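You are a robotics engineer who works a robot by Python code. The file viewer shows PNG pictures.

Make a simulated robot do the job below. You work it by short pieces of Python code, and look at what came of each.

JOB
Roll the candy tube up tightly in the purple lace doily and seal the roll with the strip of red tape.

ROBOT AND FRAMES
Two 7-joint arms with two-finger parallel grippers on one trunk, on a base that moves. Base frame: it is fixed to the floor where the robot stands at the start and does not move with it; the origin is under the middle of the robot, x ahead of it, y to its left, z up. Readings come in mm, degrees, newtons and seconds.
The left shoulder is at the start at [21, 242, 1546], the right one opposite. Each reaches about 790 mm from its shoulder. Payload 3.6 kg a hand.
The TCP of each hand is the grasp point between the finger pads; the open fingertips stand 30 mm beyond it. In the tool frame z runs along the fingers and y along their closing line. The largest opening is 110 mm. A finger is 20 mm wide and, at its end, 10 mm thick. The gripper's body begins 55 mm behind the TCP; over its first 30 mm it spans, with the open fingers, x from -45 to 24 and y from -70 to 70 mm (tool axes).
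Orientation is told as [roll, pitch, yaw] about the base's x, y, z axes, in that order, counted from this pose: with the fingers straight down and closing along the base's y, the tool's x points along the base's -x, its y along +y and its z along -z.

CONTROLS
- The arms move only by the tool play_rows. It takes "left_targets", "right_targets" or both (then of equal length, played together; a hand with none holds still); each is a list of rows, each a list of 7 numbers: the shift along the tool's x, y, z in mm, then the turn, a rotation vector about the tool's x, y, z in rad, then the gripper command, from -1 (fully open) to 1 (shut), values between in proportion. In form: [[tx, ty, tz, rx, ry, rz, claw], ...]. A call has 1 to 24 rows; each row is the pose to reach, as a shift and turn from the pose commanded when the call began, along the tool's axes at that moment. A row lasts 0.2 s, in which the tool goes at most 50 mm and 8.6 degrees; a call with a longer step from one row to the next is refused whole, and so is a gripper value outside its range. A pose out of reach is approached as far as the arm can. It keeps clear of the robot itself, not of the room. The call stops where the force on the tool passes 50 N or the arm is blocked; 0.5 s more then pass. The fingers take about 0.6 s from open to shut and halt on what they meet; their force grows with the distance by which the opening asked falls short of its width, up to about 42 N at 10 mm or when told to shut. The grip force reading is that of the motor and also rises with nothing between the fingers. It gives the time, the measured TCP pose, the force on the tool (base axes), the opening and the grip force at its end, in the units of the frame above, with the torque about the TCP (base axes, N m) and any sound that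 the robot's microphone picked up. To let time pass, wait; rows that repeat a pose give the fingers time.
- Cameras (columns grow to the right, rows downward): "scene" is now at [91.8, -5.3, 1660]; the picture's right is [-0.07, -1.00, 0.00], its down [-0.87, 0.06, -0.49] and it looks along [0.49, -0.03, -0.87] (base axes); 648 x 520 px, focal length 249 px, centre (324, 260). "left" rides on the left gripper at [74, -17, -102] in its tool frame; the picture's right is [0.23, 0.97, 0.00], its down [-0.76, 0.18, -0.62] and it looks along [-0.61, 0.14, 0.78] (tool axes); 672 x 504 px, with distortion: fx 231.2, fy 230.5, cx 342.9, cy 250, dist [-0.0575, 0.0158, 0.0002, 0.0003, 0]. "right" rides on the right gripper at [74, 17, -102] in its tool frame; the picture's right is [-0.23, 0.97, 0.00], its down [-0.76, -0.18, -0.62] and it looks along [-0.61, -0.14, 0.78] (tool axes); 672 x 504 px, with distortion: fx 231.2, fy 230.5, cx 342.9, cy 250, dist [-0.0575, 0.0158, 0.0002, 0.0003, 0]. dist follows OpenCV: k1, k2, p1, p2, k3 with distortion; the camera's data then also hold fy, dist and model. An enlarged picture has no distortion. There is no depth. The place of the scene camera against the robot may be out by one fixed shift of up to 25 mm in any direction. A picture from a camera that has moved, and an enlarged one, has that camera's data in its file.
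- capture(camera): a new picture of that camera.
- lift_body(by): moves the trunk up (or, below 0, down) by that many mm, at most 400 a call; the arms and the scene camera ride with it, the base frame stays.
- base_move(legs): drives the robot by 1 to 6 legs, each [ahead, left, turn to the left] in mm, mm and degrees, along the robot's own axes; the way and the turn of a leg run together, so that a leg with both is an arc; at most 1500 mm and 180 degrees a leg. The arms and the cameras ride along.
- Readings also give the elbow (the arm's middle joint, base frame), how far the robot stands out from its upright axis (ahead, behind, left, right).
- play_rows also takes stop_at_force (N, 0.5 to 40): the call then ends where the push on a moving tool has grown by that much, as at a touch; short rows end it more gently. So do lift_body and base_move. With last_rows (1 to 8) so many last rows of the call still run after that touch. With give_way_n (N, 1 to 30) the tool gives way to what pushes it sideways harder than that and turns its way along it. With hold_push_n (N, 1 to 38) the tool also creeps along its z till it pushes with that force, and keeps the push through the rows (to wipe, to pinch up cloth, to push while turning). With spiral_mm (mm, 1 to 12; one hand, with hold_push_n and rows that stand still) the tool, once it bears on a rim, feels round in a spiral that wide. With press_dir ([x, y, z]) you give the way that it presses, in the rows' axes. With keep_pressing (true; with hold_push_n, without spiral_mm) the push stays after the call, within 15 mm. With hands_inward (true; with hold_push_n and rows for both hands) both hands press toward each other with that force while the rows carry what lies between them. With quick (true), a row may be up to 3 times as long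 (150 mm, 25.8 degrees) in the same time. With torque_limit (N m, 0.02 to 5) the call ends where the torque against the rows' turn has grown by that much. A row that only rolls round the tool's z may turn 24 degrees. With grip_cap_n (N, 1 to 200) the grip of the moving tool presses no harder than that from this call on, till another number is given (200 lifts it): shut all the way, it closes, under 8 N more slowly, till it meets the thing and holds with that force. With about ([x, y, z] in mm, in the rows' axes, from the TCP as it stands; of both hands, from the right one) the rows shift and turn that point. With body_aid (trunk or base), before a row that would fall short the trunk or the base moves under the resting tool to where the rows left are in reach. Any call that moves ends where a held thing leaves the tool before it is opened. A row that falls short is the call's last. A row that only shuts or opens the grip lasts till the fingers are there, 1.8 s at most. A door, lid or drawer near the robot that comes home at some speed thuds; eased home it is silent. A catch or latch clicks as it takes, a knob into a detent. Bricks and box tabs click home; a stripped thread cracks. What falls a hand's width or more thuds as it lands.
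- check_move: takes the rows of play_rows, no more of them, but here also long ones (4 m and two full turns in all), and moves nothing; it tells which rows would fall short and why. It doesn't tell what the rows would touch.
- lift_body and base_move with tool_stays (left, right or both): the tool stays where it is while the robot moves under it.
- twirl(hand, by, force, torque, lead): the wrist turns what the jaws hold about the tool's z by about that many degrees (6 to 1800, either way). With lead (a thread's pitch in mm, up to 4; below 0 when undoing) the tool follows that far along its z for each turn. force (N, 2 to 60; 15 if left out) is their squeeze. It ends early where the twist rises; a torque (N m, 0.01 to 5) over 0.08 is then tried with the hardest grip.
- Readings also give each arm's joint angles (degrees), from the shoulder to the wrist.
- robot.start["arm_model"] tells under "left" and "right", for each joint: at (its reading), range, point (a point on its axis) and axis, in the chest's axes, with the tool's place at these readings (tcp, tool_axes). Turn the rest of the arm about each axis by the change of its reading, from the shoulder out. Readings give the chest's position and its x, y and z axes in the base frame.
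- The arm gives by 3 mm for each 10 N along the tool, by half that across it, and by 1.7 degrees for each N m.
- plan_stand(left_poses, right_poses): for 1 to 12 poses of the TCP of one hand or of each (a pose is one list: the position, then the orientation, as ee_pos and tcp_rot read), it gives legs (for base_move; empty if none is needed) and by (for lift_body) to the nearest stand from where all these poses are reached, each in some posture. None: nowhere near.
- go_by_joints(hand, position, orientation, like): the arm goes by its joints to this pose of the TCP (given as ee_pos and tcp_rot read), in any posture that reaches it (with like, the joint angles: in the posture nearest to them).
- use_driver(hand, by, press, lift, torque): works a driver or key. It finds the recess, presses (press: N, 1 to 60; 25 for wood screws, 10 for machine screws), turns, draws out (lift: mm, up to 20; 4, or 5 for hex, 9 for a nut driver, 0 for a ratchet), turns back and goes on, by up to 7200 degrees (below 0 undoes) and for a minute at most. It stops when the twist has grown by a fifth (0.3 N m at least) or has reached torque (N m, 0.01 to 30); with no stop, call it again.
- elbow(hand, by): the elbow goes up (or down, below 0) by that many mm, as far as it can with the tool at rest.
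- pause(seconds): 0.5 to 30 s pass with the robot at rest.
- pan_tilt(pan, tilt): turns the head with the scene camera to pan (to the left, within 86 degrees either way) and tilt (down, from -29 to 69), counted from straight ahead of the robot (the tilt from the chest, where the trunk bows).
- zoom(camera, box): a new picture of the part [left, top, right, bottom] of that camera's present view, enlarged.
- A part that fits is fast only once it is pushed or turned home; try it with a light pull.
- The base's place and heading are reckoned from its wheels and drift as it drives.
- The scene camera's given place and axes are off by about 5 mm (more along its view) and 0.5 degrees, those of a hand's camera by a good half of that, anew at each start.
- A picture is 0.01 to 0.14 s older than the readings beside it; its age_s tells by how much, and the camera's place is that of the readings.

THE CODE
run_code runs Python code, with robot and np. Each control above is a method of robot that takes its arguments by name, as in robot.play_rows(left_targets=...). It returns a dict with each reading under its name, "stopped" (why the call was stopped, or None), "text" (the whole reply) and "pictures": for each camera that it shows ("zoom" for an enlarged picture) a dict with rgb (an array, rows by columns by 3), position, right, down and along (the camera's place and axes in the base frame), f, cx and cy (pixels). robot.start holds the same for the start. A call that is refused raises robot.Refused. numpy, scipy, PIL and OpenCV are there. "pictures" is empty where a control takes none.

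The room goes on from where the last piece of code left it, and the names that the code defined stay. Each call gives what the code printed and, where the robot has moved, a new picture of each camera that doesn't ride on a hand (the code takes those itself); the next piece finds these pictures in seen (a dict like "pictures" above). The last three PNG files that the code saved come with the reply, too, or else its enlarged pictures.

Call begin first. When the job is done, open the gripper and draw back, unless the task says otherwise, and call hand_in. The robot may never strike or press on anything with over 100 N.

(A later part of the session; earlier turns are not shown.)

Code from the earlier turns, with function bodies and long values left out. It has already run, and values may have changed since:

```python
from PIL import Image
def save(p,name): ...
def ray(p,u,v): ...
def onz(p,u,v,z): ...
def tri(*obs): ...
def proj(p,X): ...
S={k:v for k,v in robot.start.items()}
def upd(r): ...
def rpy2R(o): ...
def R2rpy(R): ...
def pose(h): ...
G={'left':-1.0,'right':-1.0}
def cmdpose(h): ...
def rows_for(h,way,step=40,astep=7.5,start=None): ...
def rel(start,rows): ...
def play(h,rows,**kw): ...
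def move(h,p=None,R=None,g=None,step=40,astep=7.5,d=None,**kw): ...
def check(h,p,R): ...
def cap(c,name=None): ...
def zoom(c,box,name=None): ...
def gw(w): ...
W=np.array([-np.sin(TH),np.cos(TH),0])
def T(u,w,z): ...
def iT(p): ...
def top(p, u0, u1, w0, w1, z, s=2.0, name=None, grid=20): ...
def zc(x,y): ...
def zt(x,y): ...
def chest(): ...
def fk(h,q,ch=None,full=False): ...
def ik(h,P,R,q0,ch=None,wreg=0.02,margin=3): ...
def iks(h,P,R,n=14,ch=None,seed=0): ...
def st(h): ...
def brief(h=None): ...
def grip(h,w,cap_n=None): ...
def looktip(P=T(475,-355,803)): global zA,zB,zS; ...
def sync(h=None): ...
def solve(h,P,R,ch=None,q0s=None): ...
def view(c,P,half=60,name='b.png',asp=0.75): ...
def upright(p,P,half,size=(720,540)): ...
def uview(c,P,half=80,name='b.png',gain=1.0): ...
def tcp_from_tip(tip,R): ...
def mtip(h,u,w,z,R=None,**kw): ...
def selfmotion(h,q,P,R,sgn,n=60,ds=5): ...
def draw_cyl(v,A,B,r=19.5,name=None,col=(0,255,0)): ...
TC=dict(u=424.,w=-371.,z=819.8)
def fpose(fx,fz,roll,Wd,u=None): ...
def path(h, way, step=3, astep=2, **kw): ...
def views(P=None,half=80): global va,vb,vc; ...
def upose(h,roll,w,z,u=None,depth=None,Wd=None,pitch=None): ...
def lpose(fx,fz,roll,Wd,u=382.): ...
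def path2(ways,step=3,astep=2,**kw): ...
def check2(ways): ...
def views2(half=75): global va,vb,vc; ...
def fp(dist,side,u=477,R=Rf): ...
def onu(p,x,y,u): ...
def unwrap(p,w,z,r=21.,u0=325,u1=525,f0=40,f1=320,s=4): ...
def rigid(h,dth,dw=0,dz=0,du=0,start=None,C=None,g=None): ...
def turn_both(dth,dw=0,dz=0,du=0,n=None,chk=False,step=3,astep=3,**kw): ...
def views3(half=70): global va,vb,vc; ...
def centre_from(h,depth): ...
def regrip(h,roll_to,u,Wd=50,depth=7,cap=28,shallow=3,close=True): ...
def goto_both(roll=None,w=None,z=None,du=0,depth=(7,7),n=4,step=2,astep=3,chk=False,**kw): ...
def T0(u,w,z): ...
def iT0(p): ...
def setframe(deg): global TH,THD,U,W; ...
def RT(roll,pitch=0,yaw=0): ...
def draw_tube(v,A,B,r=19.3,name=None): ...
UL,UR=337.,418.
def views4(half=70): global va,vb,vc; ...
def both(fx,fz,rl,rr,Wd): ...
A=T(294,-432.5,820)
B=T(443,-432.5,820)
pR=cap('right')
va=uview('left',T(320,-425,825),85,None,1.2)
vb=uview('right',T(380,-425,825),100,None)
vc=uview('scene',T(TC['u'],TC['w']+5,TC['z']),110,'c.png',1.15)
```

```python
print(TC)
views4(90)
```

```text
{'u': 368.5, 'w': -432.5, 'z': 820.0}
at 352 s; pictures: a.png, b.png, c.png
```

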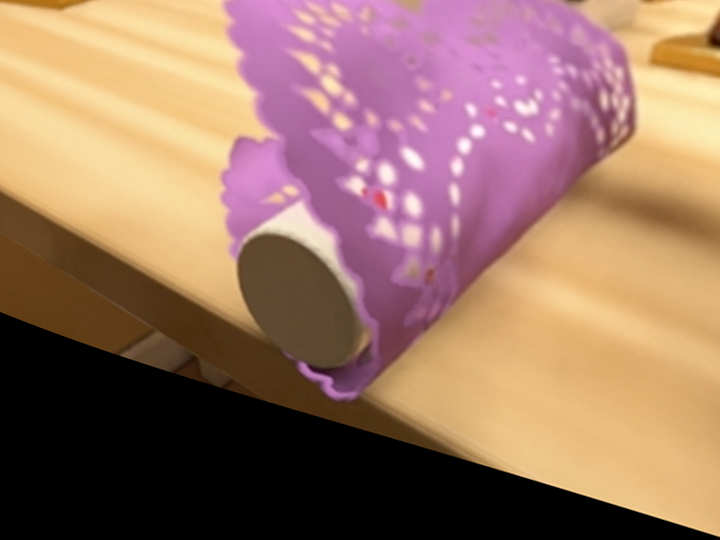

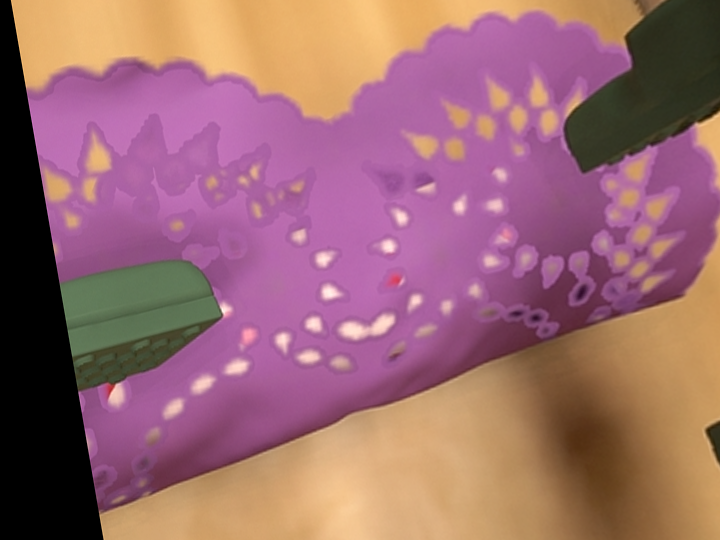

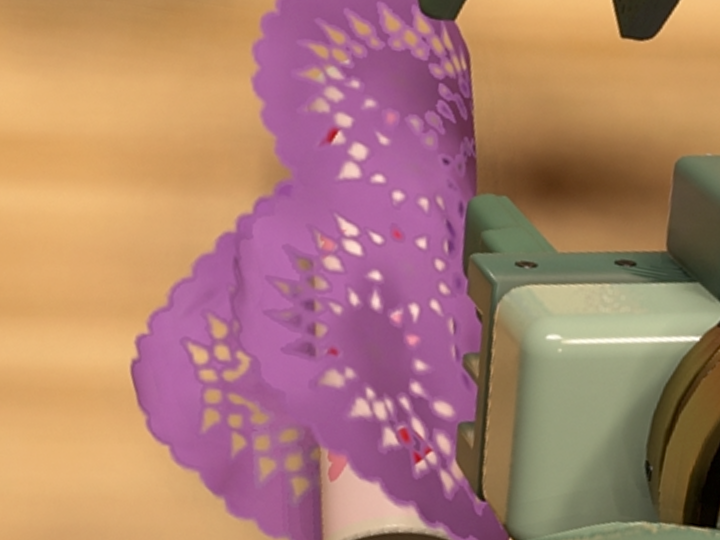

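```python
A=T(294,-428,820);B=T(443,-432.5,820)
draw_tube(va,A+W*3,B+W*3,19.3,'a.png');draw_tube(vc,A,B,19.3,'c.png')
brief()
print(S['left_joints'] if 'left_joints' in S else [k for k in S])
```

```text
left T [ 315.7 -484.3  912.5] rot [15.7, -49.0, 8.9] F [ 0.2  0.7 -0.4] w 45.8 gf 0.1 q [  44.  -12.  -84.   84.   31. -128.  121.] elb [ 149. -218. 1010.]
right T [ 417.7 -488.   912. ] rot [18.1, 0.2, 20.7] F [ 1.  -0.6 -0.4] w 46.2 gf 0.2 q [  53.   25.  -51.   84.   98. -107.   76.] elb [ 191. -721. 1061.]
['stopped', 'text', 'time_s', 'left_ee_pos', 'left_tcp_rot', 'left_force', 'left_wrist_torque', 'left_grip_width', 'left_grip_force', 'left_joint angles', 'left_elbow', 'right_ee_pos', 'right_tcp_rot', 'right_force', 'right_wrist_torque', 'right_grip_width', 'right_grip_force', 'right_joint angles', 'right_elbow', 'trunk travel left (down, up)', 'robot x, y, heading', 'stands out', 'chest position', 'chest axes', 'head pan, tilt', 'pictures', 'arm_model', "left joints allow a turn about the tool's z of", 'left hand out of reach, approached as far as the arm can', "right joints allow a turn about the tool's z of", 'stopped in row 9 (left hand)', 'left_mean force', 'right_mean force', 'right hand out of reach, approached as far as the arm can', 'stopped in row 10 (right hand)', 'stopped in row 11 (right hand)', 'stopped in row 15 (right hand)', 'stopped in row 13 (right hand)', 'stopped in row 8 (left hand)', 'cut short', 'stopped in row 14 (right hand)', 'right_still pressing with', 'stopped in row 13 (left hand)']
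at 352 s; pictures: a.png, c.png
```

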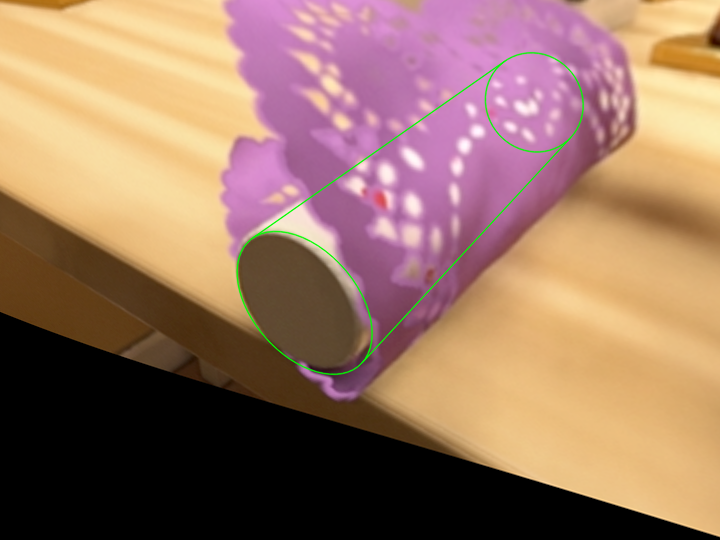

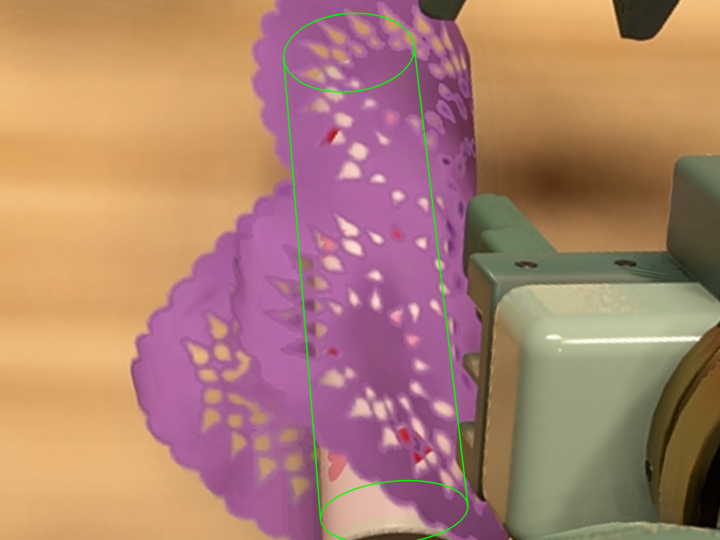

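```python
def t3(*o):
    X,e=tri(*o); q=iT(X); print(q.round(1),'rel',(q-np.array([0,-430,820])).round(1),e); return q
t3((vb,335,122),(vc,292,180))
t3((vb,520,12),(vc,256,55))
t3((vb,135,60),(vc,231,300))
t3((vb,395,280),(vc,397,234))
t3((vb,352,330),(vc,422,243))
t3((vb,398,216),(vc,375,177))
t3((vb,97,150),(vc,290,290))
pl=cap('left');Image.fromarray(pl['rgb']).resize((1344,1008),Image.BICUBIC).save('a.png')
pr=cap('right');Image.fromarray(pr['rgb']).resize((1344,1008),Image.BICUBIC).save('b.png')
```

```text
[ 385.2 -408.6  849.9] rel [385.2  21.4  29.9] [4.2, 4.2]
[ 431.5 -403.   852.7] rel [431.5  27.   32.7] [8.4, 8.4]
[ 346.6 -386.9  862.4] rel [346.6  43.1  42.4] [8.5, 8.5]
[ 388.  -436.9  812.9] rel [388.   -6.9  -7.1] [4.9, 4.9]
[ 373.8 -444.8  823.7] rel [373.8 -14.8   3.7] [0.9, 0.9]
[ 390.3 -431.5  839.3] rel [390.3  -1.5  19.3] [4.1, 4.1]
[ 337.1 -404.7  869.6] rel [337.1  25.3  49.6] [2.3, 2.3]
at 352 s; pictures: a.png, b.png
```

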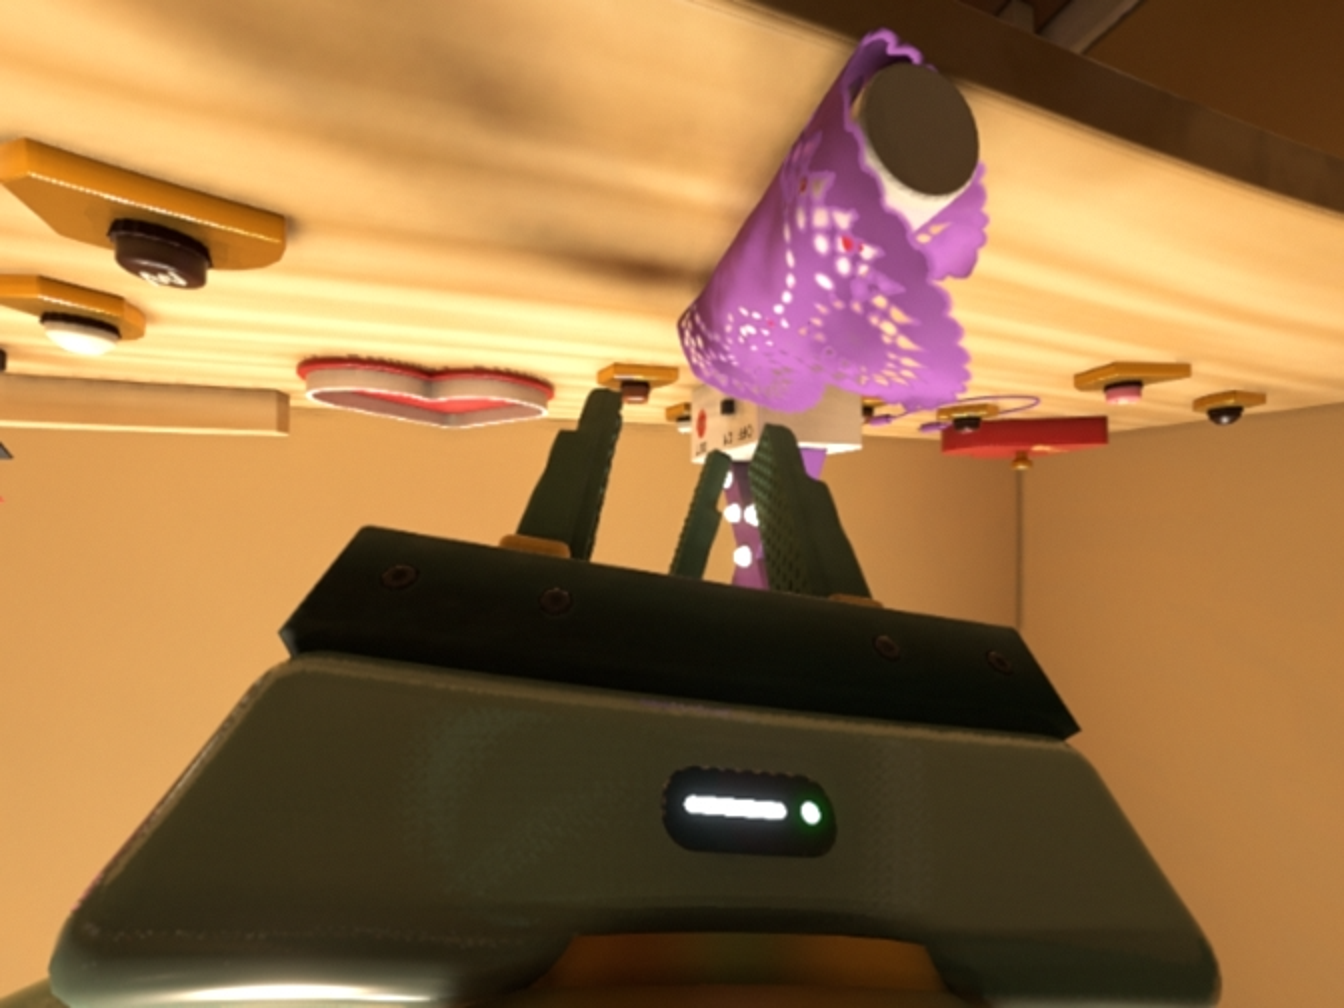

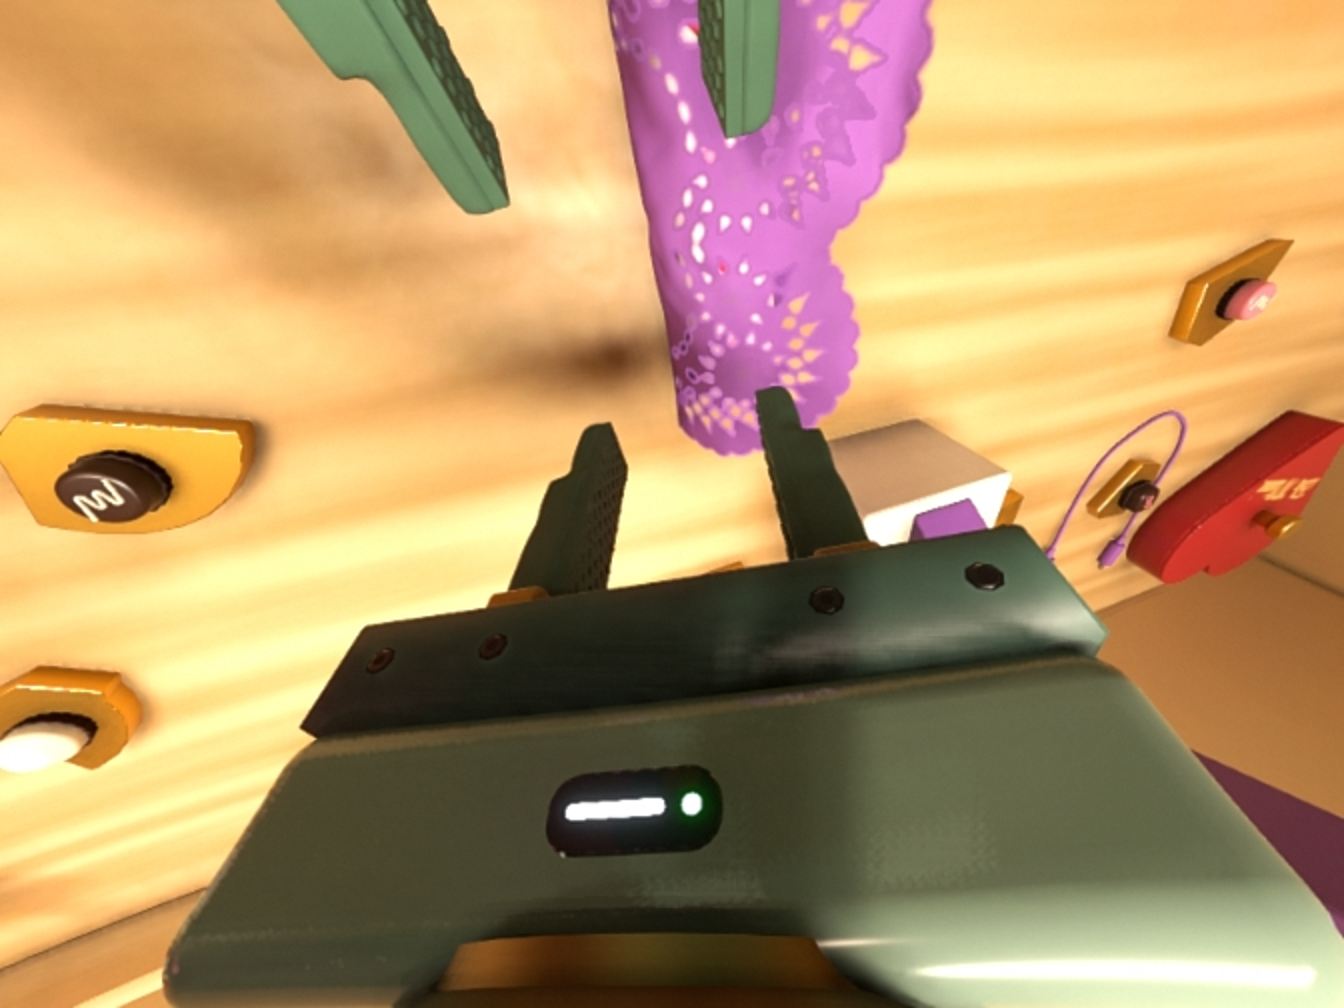

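```python
TC['w']=-430.
def bp(l,r,rl,rr,Wl,Wr=None): return (lpose(l[0],l[1],rl,Wl,u=UL),fpose(r[0],r[1],rr,Wr or Wl,u=UR))
ways=[bp((12,68),(0,68),8,10,62,66),bp((13,55),(1,53),8,10,62,66)]
check2(ways)
path2(ways,step=12,astep=4)
views4(90)
```

```text
every row is in reach
left T [ 311.7 -451.6  897.3] rot [11.9, -49.6, 11.3] F [ 0.2  0.  -0.2] w 61.6 gf 0.0 q [  43.   -5.  -85.   92.   30. -126.  122.] elb [ 149. -179.  998.]
right T [ 417.4 -466.1  895.7] rot [10.1, -0.1, 20.3] F [-0.5  1.5 -1.1] w 66.1 gf 0.0 q [  55.   21.  -57.   81.   93. -110.   83.] elb [ 204. -693. 1060.]
at 353 s; pictures: scene, a.png, b.png, c.png
```

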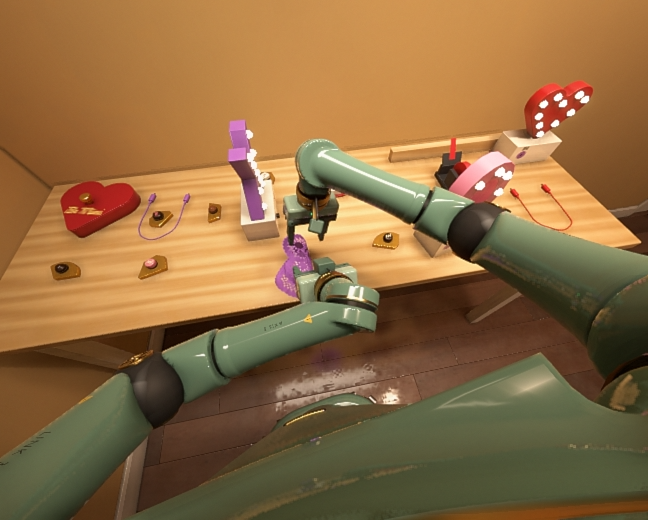

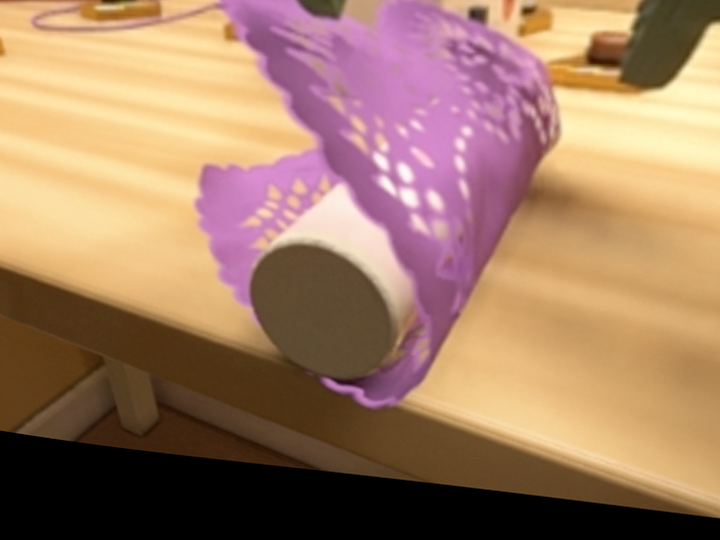

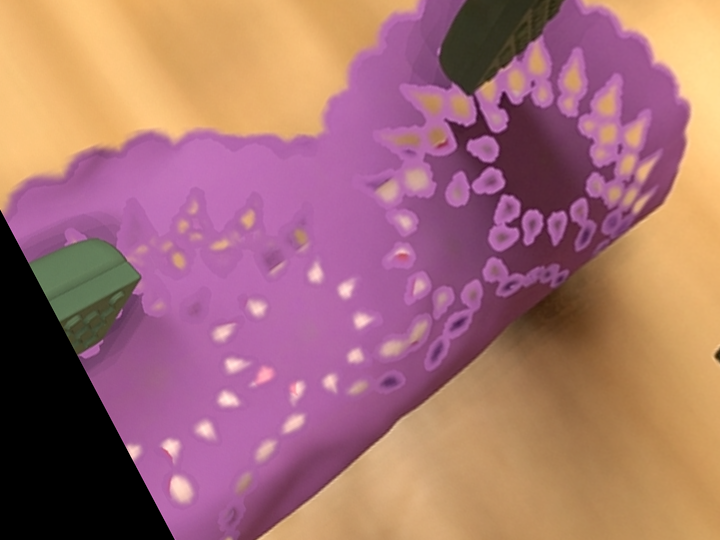

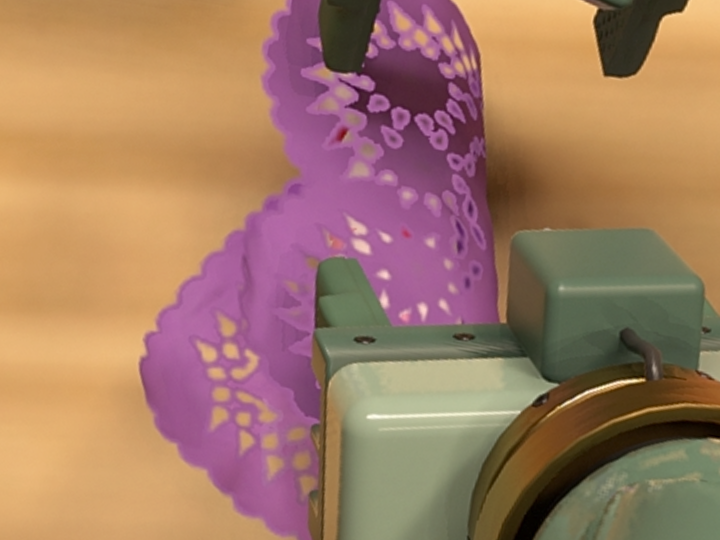

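```python
ways=[bp((14,46),(3,43),8,10,62,66),bp((21,39),(13,37),8,10,64,68),bp((28,30),(23,29),8,10,68,72),bp((31,20),(28,20),8,10,68,72)]
path2(ways,step=2.5,astep=4)
views4(90)
```

```text
left T [ 311.8 -436.1  861.6] rot [12.1, -49.4, 11.4] F [-0.2 -0.2  0.3] w 67.3 gf 0.1 q [  43.   -2.  -89.   90.   27. -119.  124.] elb [ 153. -164.  998.]
right T [ 417.9 -443.6  862.8] rot [10.1, 0.0, 20.4] F [-0.9 -0.   1. ] w 72.3 gf 0.1 q [  54.   16.  -58.   75.   86. -105.   79.] elb [ 199. -665. 1053.]
at 358 s; pictures: scene, a.png, b.png, c.png
```

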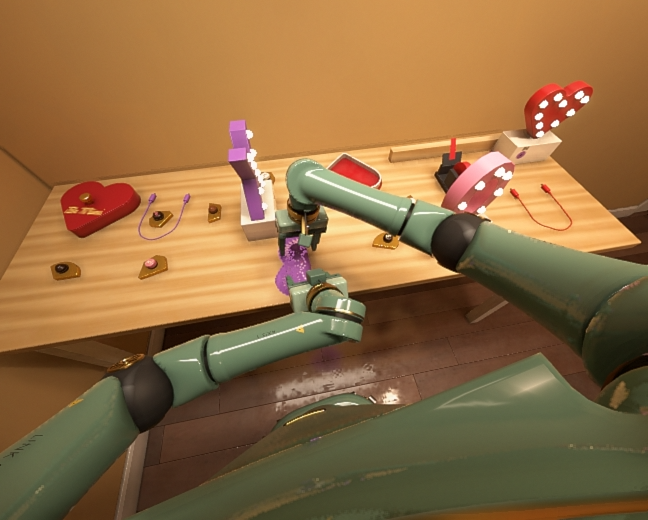

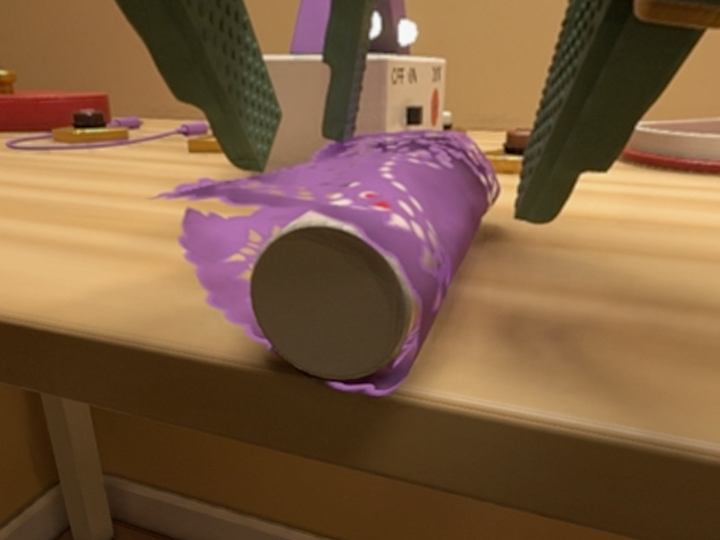

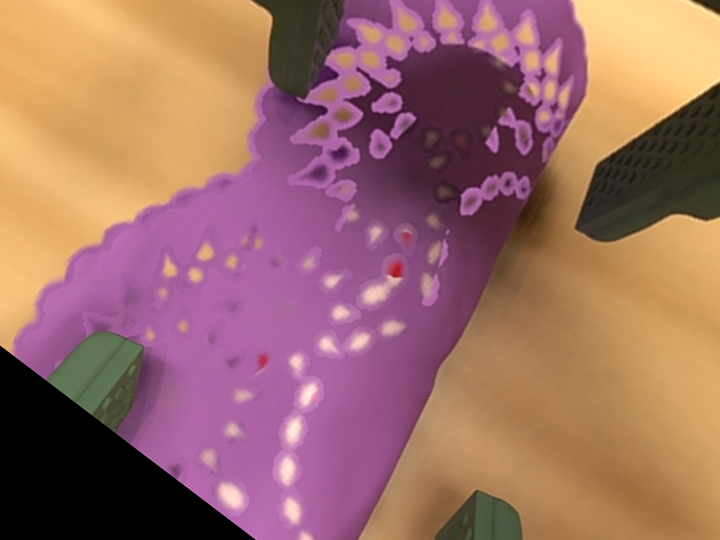

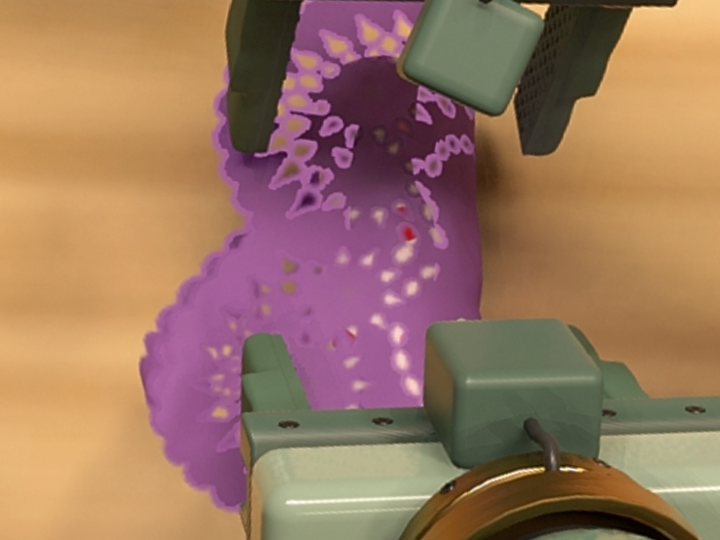

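```python
def bp(l,r,rl,rr,Wl,Wr=None,ul=None,ur=None): return (lpose(l[0],l[1],rl,Wl,u=ul or UL),fpose(r[0],r[1],rr,Wr or Wl,u=ur or UR))
ways=[bp((31,19),(30,19),8,10,68,72,UL-10,UR-10)]
path2(ways,step=1.5,astep=4)
views4(90)
```

```text
left T [ 302.1 -435.9  861. ] rot [12.1, -49.4, 11.4] F [ 0.1 -0.3 -0.2] w 67.3 gf 0.0 q [  41.   -2.  -89.   91.   27. -121.  124.] elb [ 144. -163.  995.]
right T [ 409.5 -440.   862. ] rot [10.1, -0.1, 20.4] F [ 0.1 -0.  -0.3] w 72.3 gf 0.1 q [  53.   16.  -58.   78.   86. -105.   81.] elb [ 198. -672. 1048.]
at 359 s; pictures: scene, a.png, b.png, c.png
```

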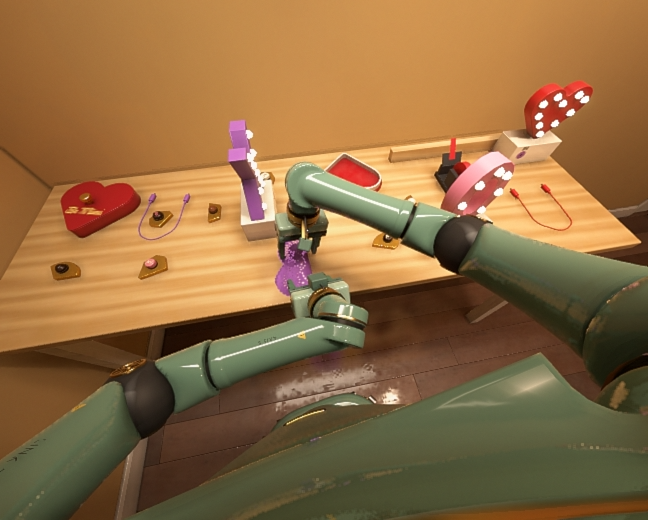

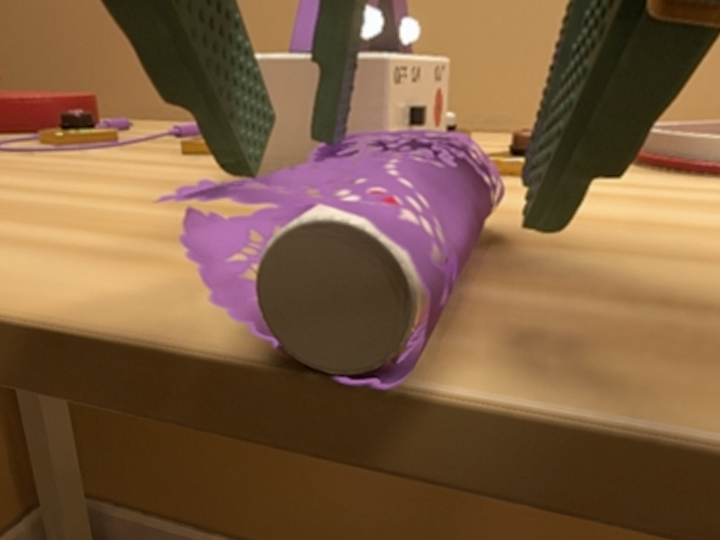

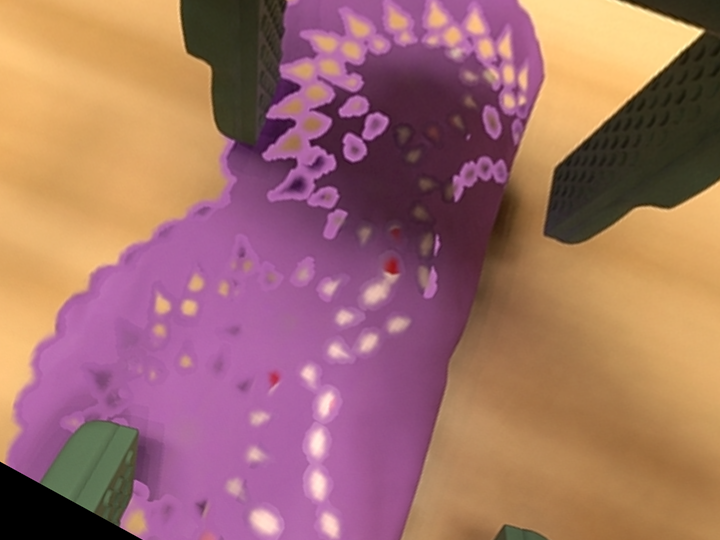

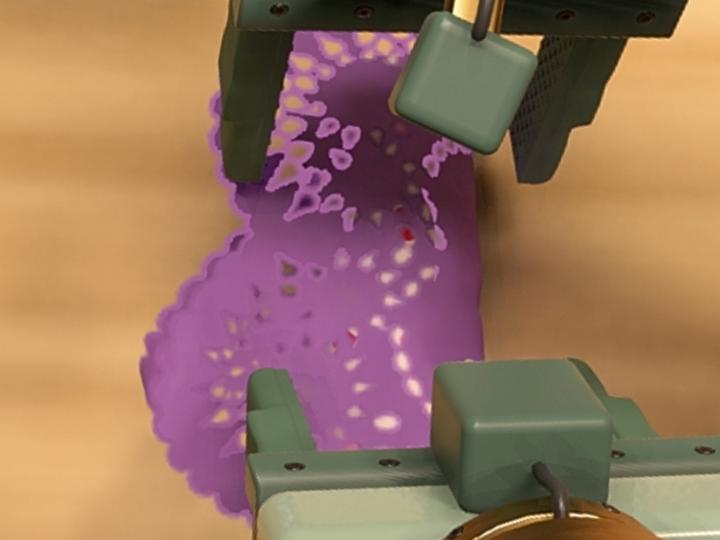

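```python
ways=[(None,fpose(22,24,10,68,u=416)),(None,fpose(8,31,8,64,u=418))]
path2(ways,step=3,astep=4)
TC['w']=-428.
wl=[lpose(29,24,4,66,u=310),lpose(29,26,0,62,u=288),lpose(29,10,0,60,u=284),lpose(29,-5,0,60,u=288)]
print(check('left',wl))
path('left',wl[:2],step=4,astep=4)
TC['w']=-430.
views4(90)
```

```text
left T [ 302.3 -435.8  861. ] rot [12.1, -49.4, 11.4] F [-0.2  0.4 -1.1] w 67.3 gf 0.1 q [  41.   -2.  -89.   91.   27. -121.  124.] elb [ 144. -163.  995.]
right T [ 416.5 -457.9  874.8] rot [8.0, -0.3, 20.4] F [-0.5  1.  -0.1] w 64.5 gf 0.1 q [  55.   18.  -58.   78.   89. -108.   82.] elb [ 201. -681. 1057.]
Traceback (most recent call last):
  File "code117", line 5, in <module>
    print(check('left',wl))
          ~~~~~^^^^^^^^^^^
TypeError: check() missing 1 required positional argument: 'R'
at 362 s; pictures: scene
```

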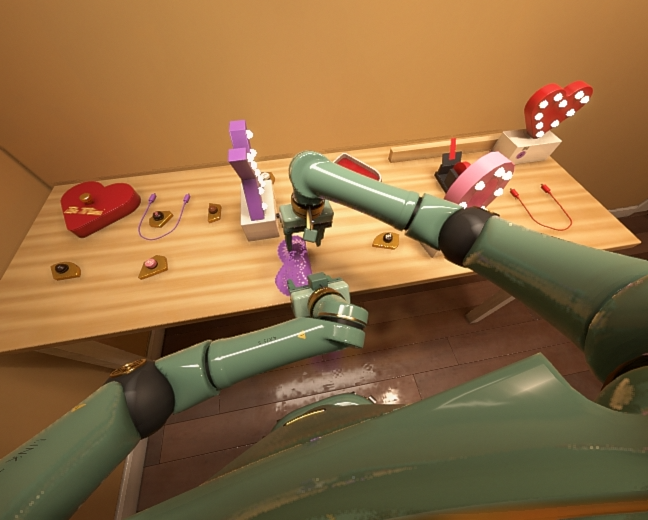

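```python
def chk(h,ways):
    rows=rel(cmdpose(h),ways)
    r=robot.check_move(**{h+'_targets':rows}); print(r['text'][:600])
chk('left',wl)
path('left',wl[:2],step=4,astep=4)
TC['w']=-430.
views4(90)
```

```text
every row is in reach
left T [ 262.4 -429.9  871.6] rot [0.0, -50.2, 20.6] F [-0.4 -0.6  0.4] w 62.1 gf 0.0 q [  37.    2.  -90.  102.   24. -123.  130.] elb [ 125. -142.  976.]
at 365 s; pictures: scene, a.png, b.png, c.png
```

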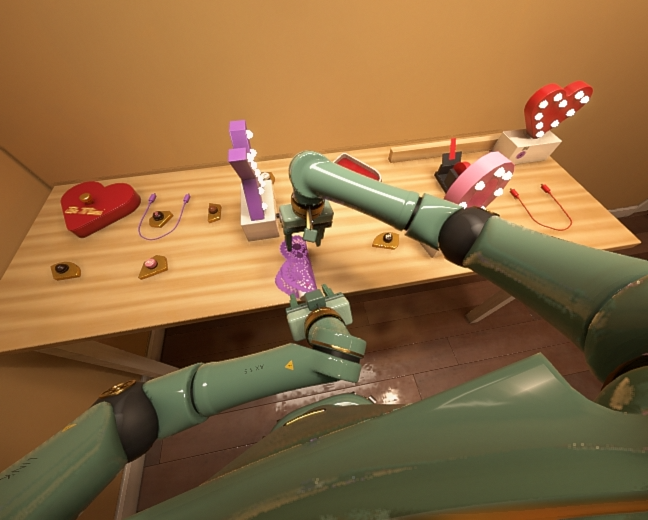

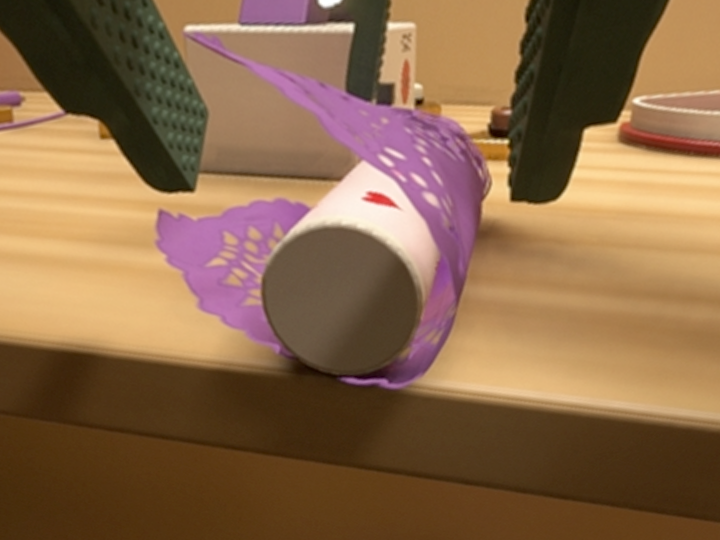

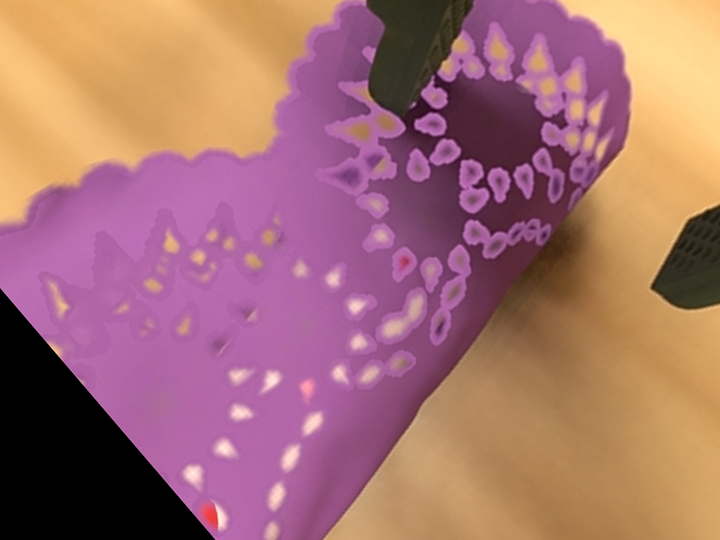

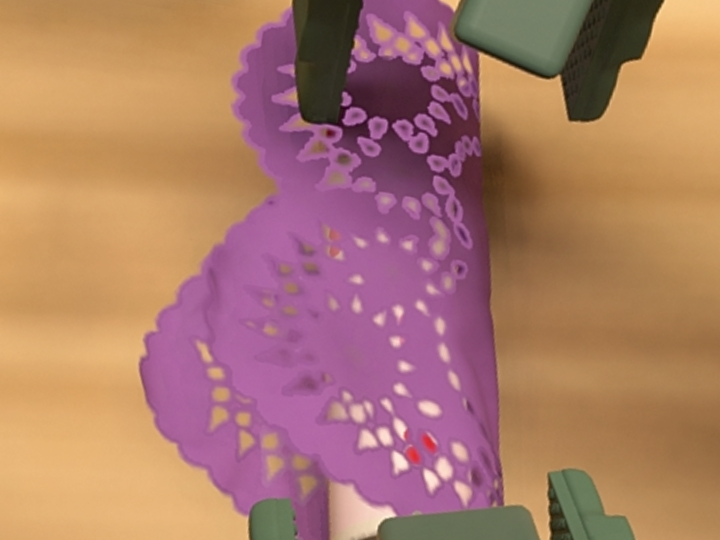

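```python
print(onu(va,342,298,294),onu(va,262,298,294),onu(va,422,298,294),onu(va,342,223,294),onu(va,342,374,294))
print(onu(va,195,190,282),onu(va,512,198,282))
TC['w']=-429.
path('left',[lpose(29,10,0,62,u=286),lpose(29,-5,0,62,u=292),lpose(27,-5,0,58,u=308)],step=4,astep=4)
TC['w']=-430.
views4(70)
```

```text
[ 294.         -425.06388662  819.89295254] [ 294.         -406.59525838  819.11082214] [ 294.         -443.07154234  820.65556115] [ 294.         -425.20150731  837.4351257 ] [ 294.         -424.91430051  800.82557597]
[ 282.         -396.74997838  846.79504058] [ 282.         -460.21293336  846.80158086]
left T [ 283.5 -429.6  842.2] rot [0.0, -50.2, 20.6] F [-0.4  0.5 -0.1] w 58.0 gf 0.0 q [  40.    2.  -93.   94.   22. -114.  130.] elb [ 140. -139.  984.]
at 368 s; pictures: scene, a.png, b.png, c.png
```

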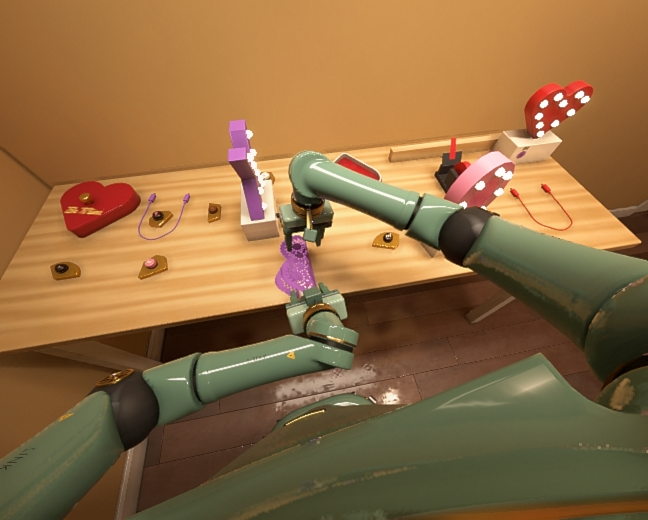

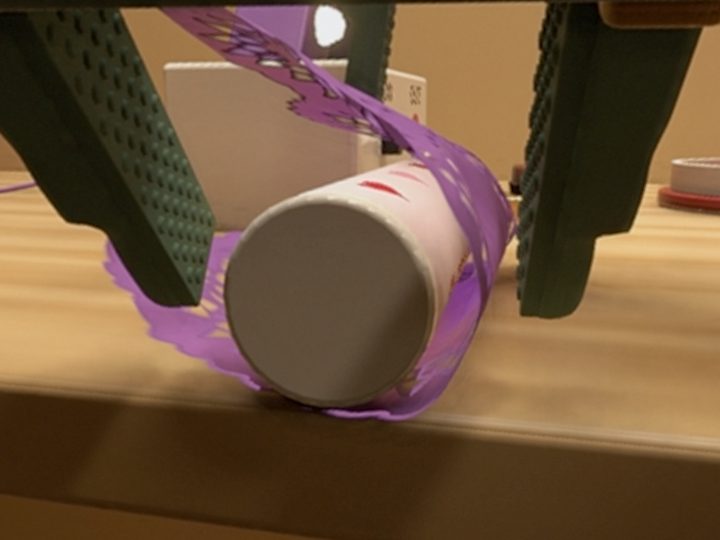

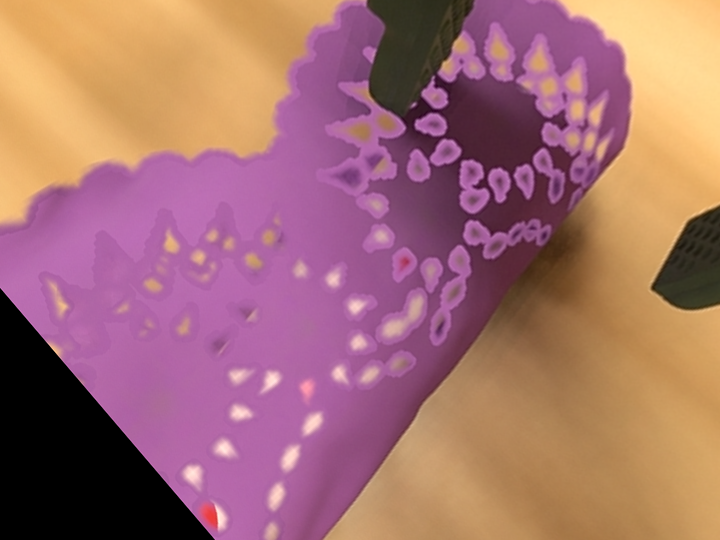

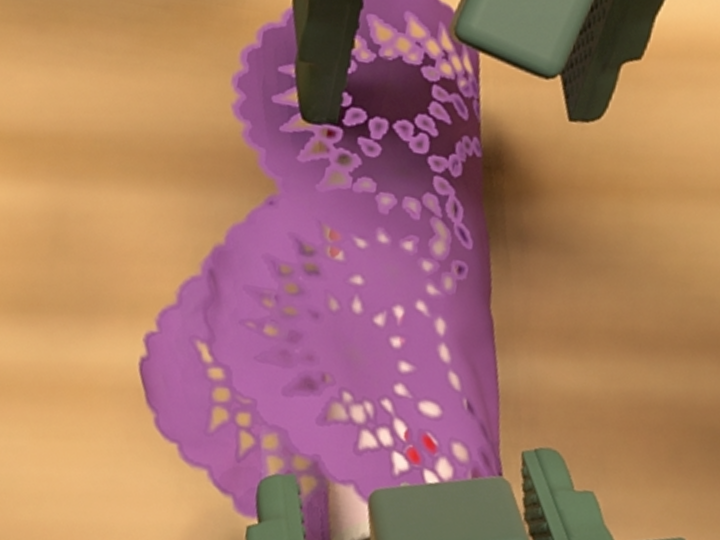

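```python
TC['w']=-427.
path('left',[lpose(25,-5,0,50,u=309)],step=2,astep=4)
TC['w']=-430.
grip('left',0,16); 
r=upd(robot.pause(seconds=1.0)); st('left'); sync('left')
path('right',[fpose(-6,30,4,62,u=418)],step=3,astep=3)
p,R,g=fpose(-6,17,4,62,u=418)
move('right',p,R,g,step=1.5,stop_at_force=2.5); sync('right')
p,R=pose('right');print(iT(p+30*R[:,2]+S['right_grip_width']/2*R[:,1]))
views4(80)
```

```text
left T [ 285.7 -425.9  842.4] rot [0.0, -50.2, 20.5] F [-0.  -0.1  0.4] w 49.8 gf 0.1 q [  41.    3.  -94.   95.   23. -114.  130.] elb [ 142. -139.  990.]
left T [ 286.  -426.4  842.7] rot [-0.1, -50.2, 20.5] F [ 0.3 -1.   2.3] w 39.3 gf 14.6 q [  41.    3.  -94.   95.   23. -114.  130.] elb [ 142. -139.  990.]
left T [ 284.4 -426.8  842.8] rot [-0.2, -50.3, 20.6] F [ 1.8 -0.3  4. ] w 39.2 gf 14.3 q [  41.    3.  -94.   95.   22. -114.  130.] elb [ 142. -139.  990.]
right T [ 420.  -470.   877.7] rot [3.9, 0.0, 20.3] F [-0.   0.5 -1.3] w 62.5 gf 0.0 q [  56.   18.  -60.   78.   89. -112.   84.] elb [ 208. -678. 1066.]
STOP stopped in row 9 (right hand): the force on the tool changed by as much as was asked; the commanded pose now lies on the row's line, as far along as the tool got
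right T [ 418.6 -467.   866.2] rot [4.2, -0.3, 20.4] F [ 0.8 -0.2  1.7] w 62.5 gf 0.1 q [  55.   18.  -60.   76.   88. -110.   83.] elb [ 205. -676. 1059.]
[ 418.77766499 -433.59657365  838.5696381 ]
at 375 s; pictures: scene, a.png, b.png, c.png
```

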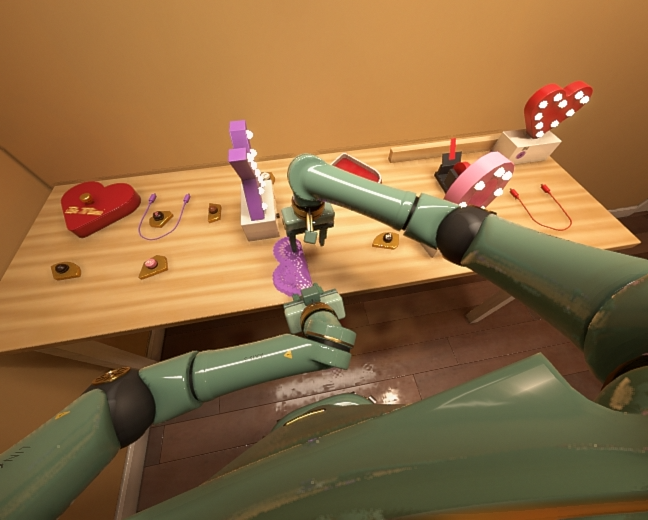

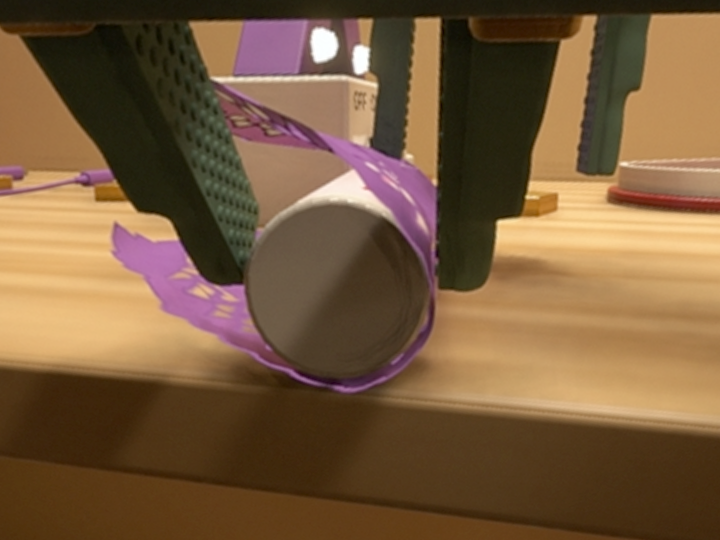

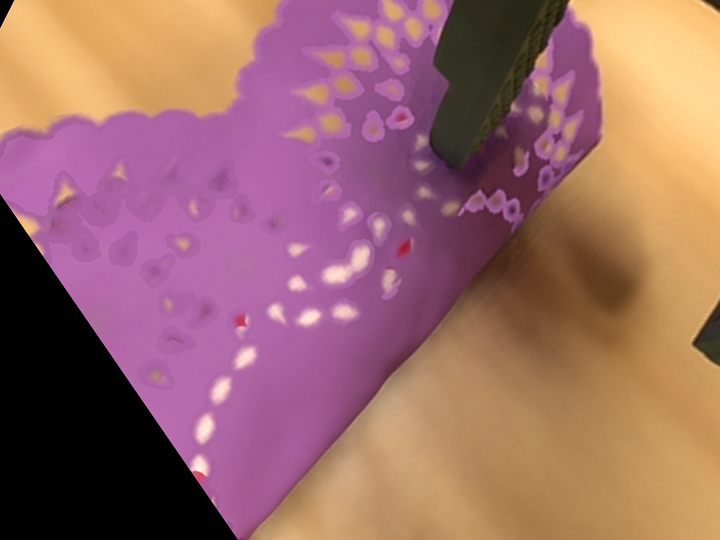

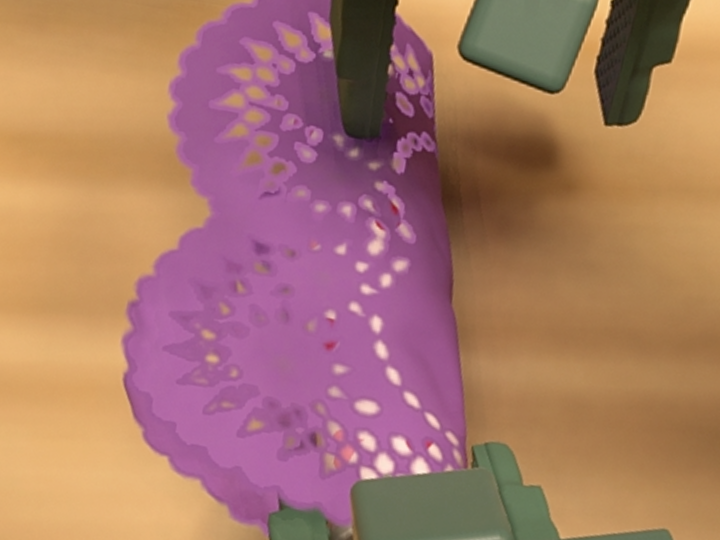

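```python
def ftip(h='right'):
    p,R=pose(h); return iT(p+30*R[:,2]+S[h+'_grip_width']/2*R[:,1]).round(1)
g=G['right']
r=upd(robot.play_rows(right_targets=[[0,0,0,0,0,0,g]]*2+[[0,i*1.0,0,0,0,0,g] for i in range(1,11)],hold_push_n=3.5)); print(r['stopped']); sync('right')
brief(); print(ftip())
views4(80)
```

```text
None
left T [ 285.4 -426.2  843.4] rot [-0.2, -50.4, 20.8] F [0.8 0.4 0.6] w 39.4 gf 14.5 q [  41.    3.  -93.   95.   22. -114.  130.] elb [ 142. -139.  990.]
right T [ 417.8 -457.7  868. ] rot [4.1, -0.2, 20.5] F [-0.9 -1.2  4.1] w 62.3 gf 0.1 q [  56.   16.  -60.   75.   87. -110.   83.] elb [ 206. -669. 1060.]
[ 417.9 -424.5  840.3]
at 379 s; pictures: scene, a.png, b.png, c.png
```

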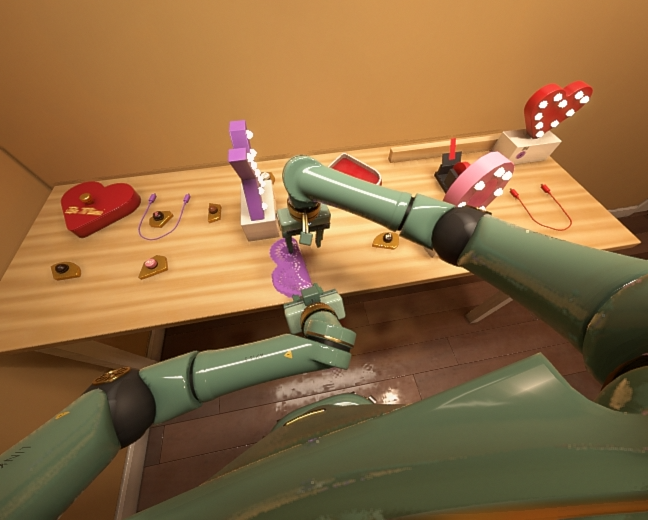

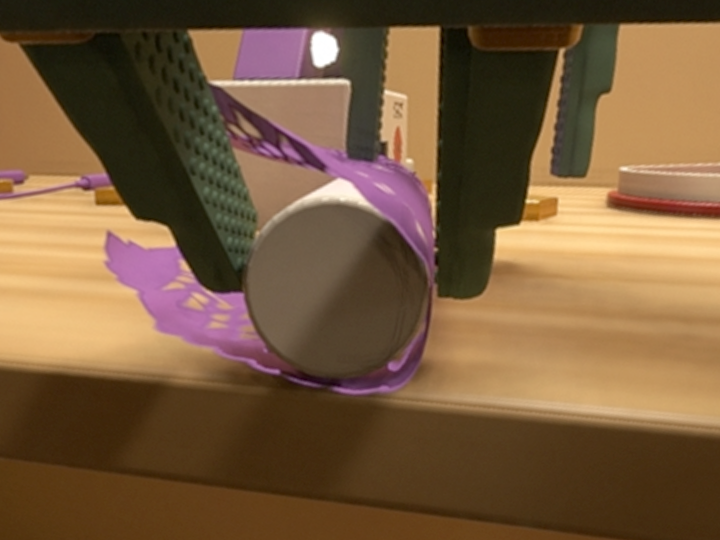

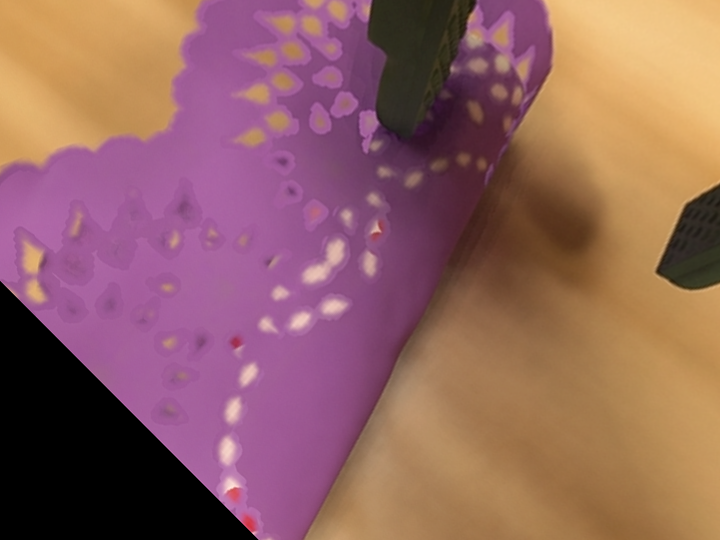

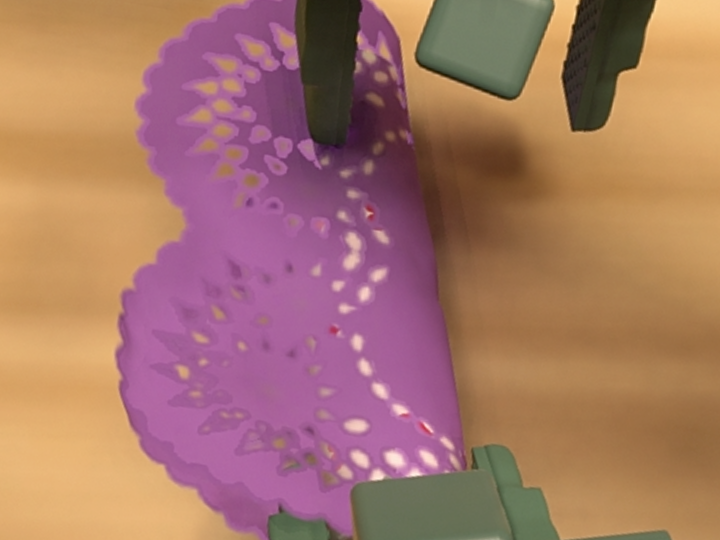

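```python
A=T(294,-426.5,820);B=T(443,-426.5,820)
va=uview('left',T(380,-426,825),60,None,1.4)
draw_tube(va,A+W*1.5,B+W*1.5,19.3,'a.png');draw_tube(vb,A,B,19.3,'b.png');draw_tube(vc,A,B,19.3,'c.png')
```

```text
at 383 s; pictures: a.png, b.png, c.png
```

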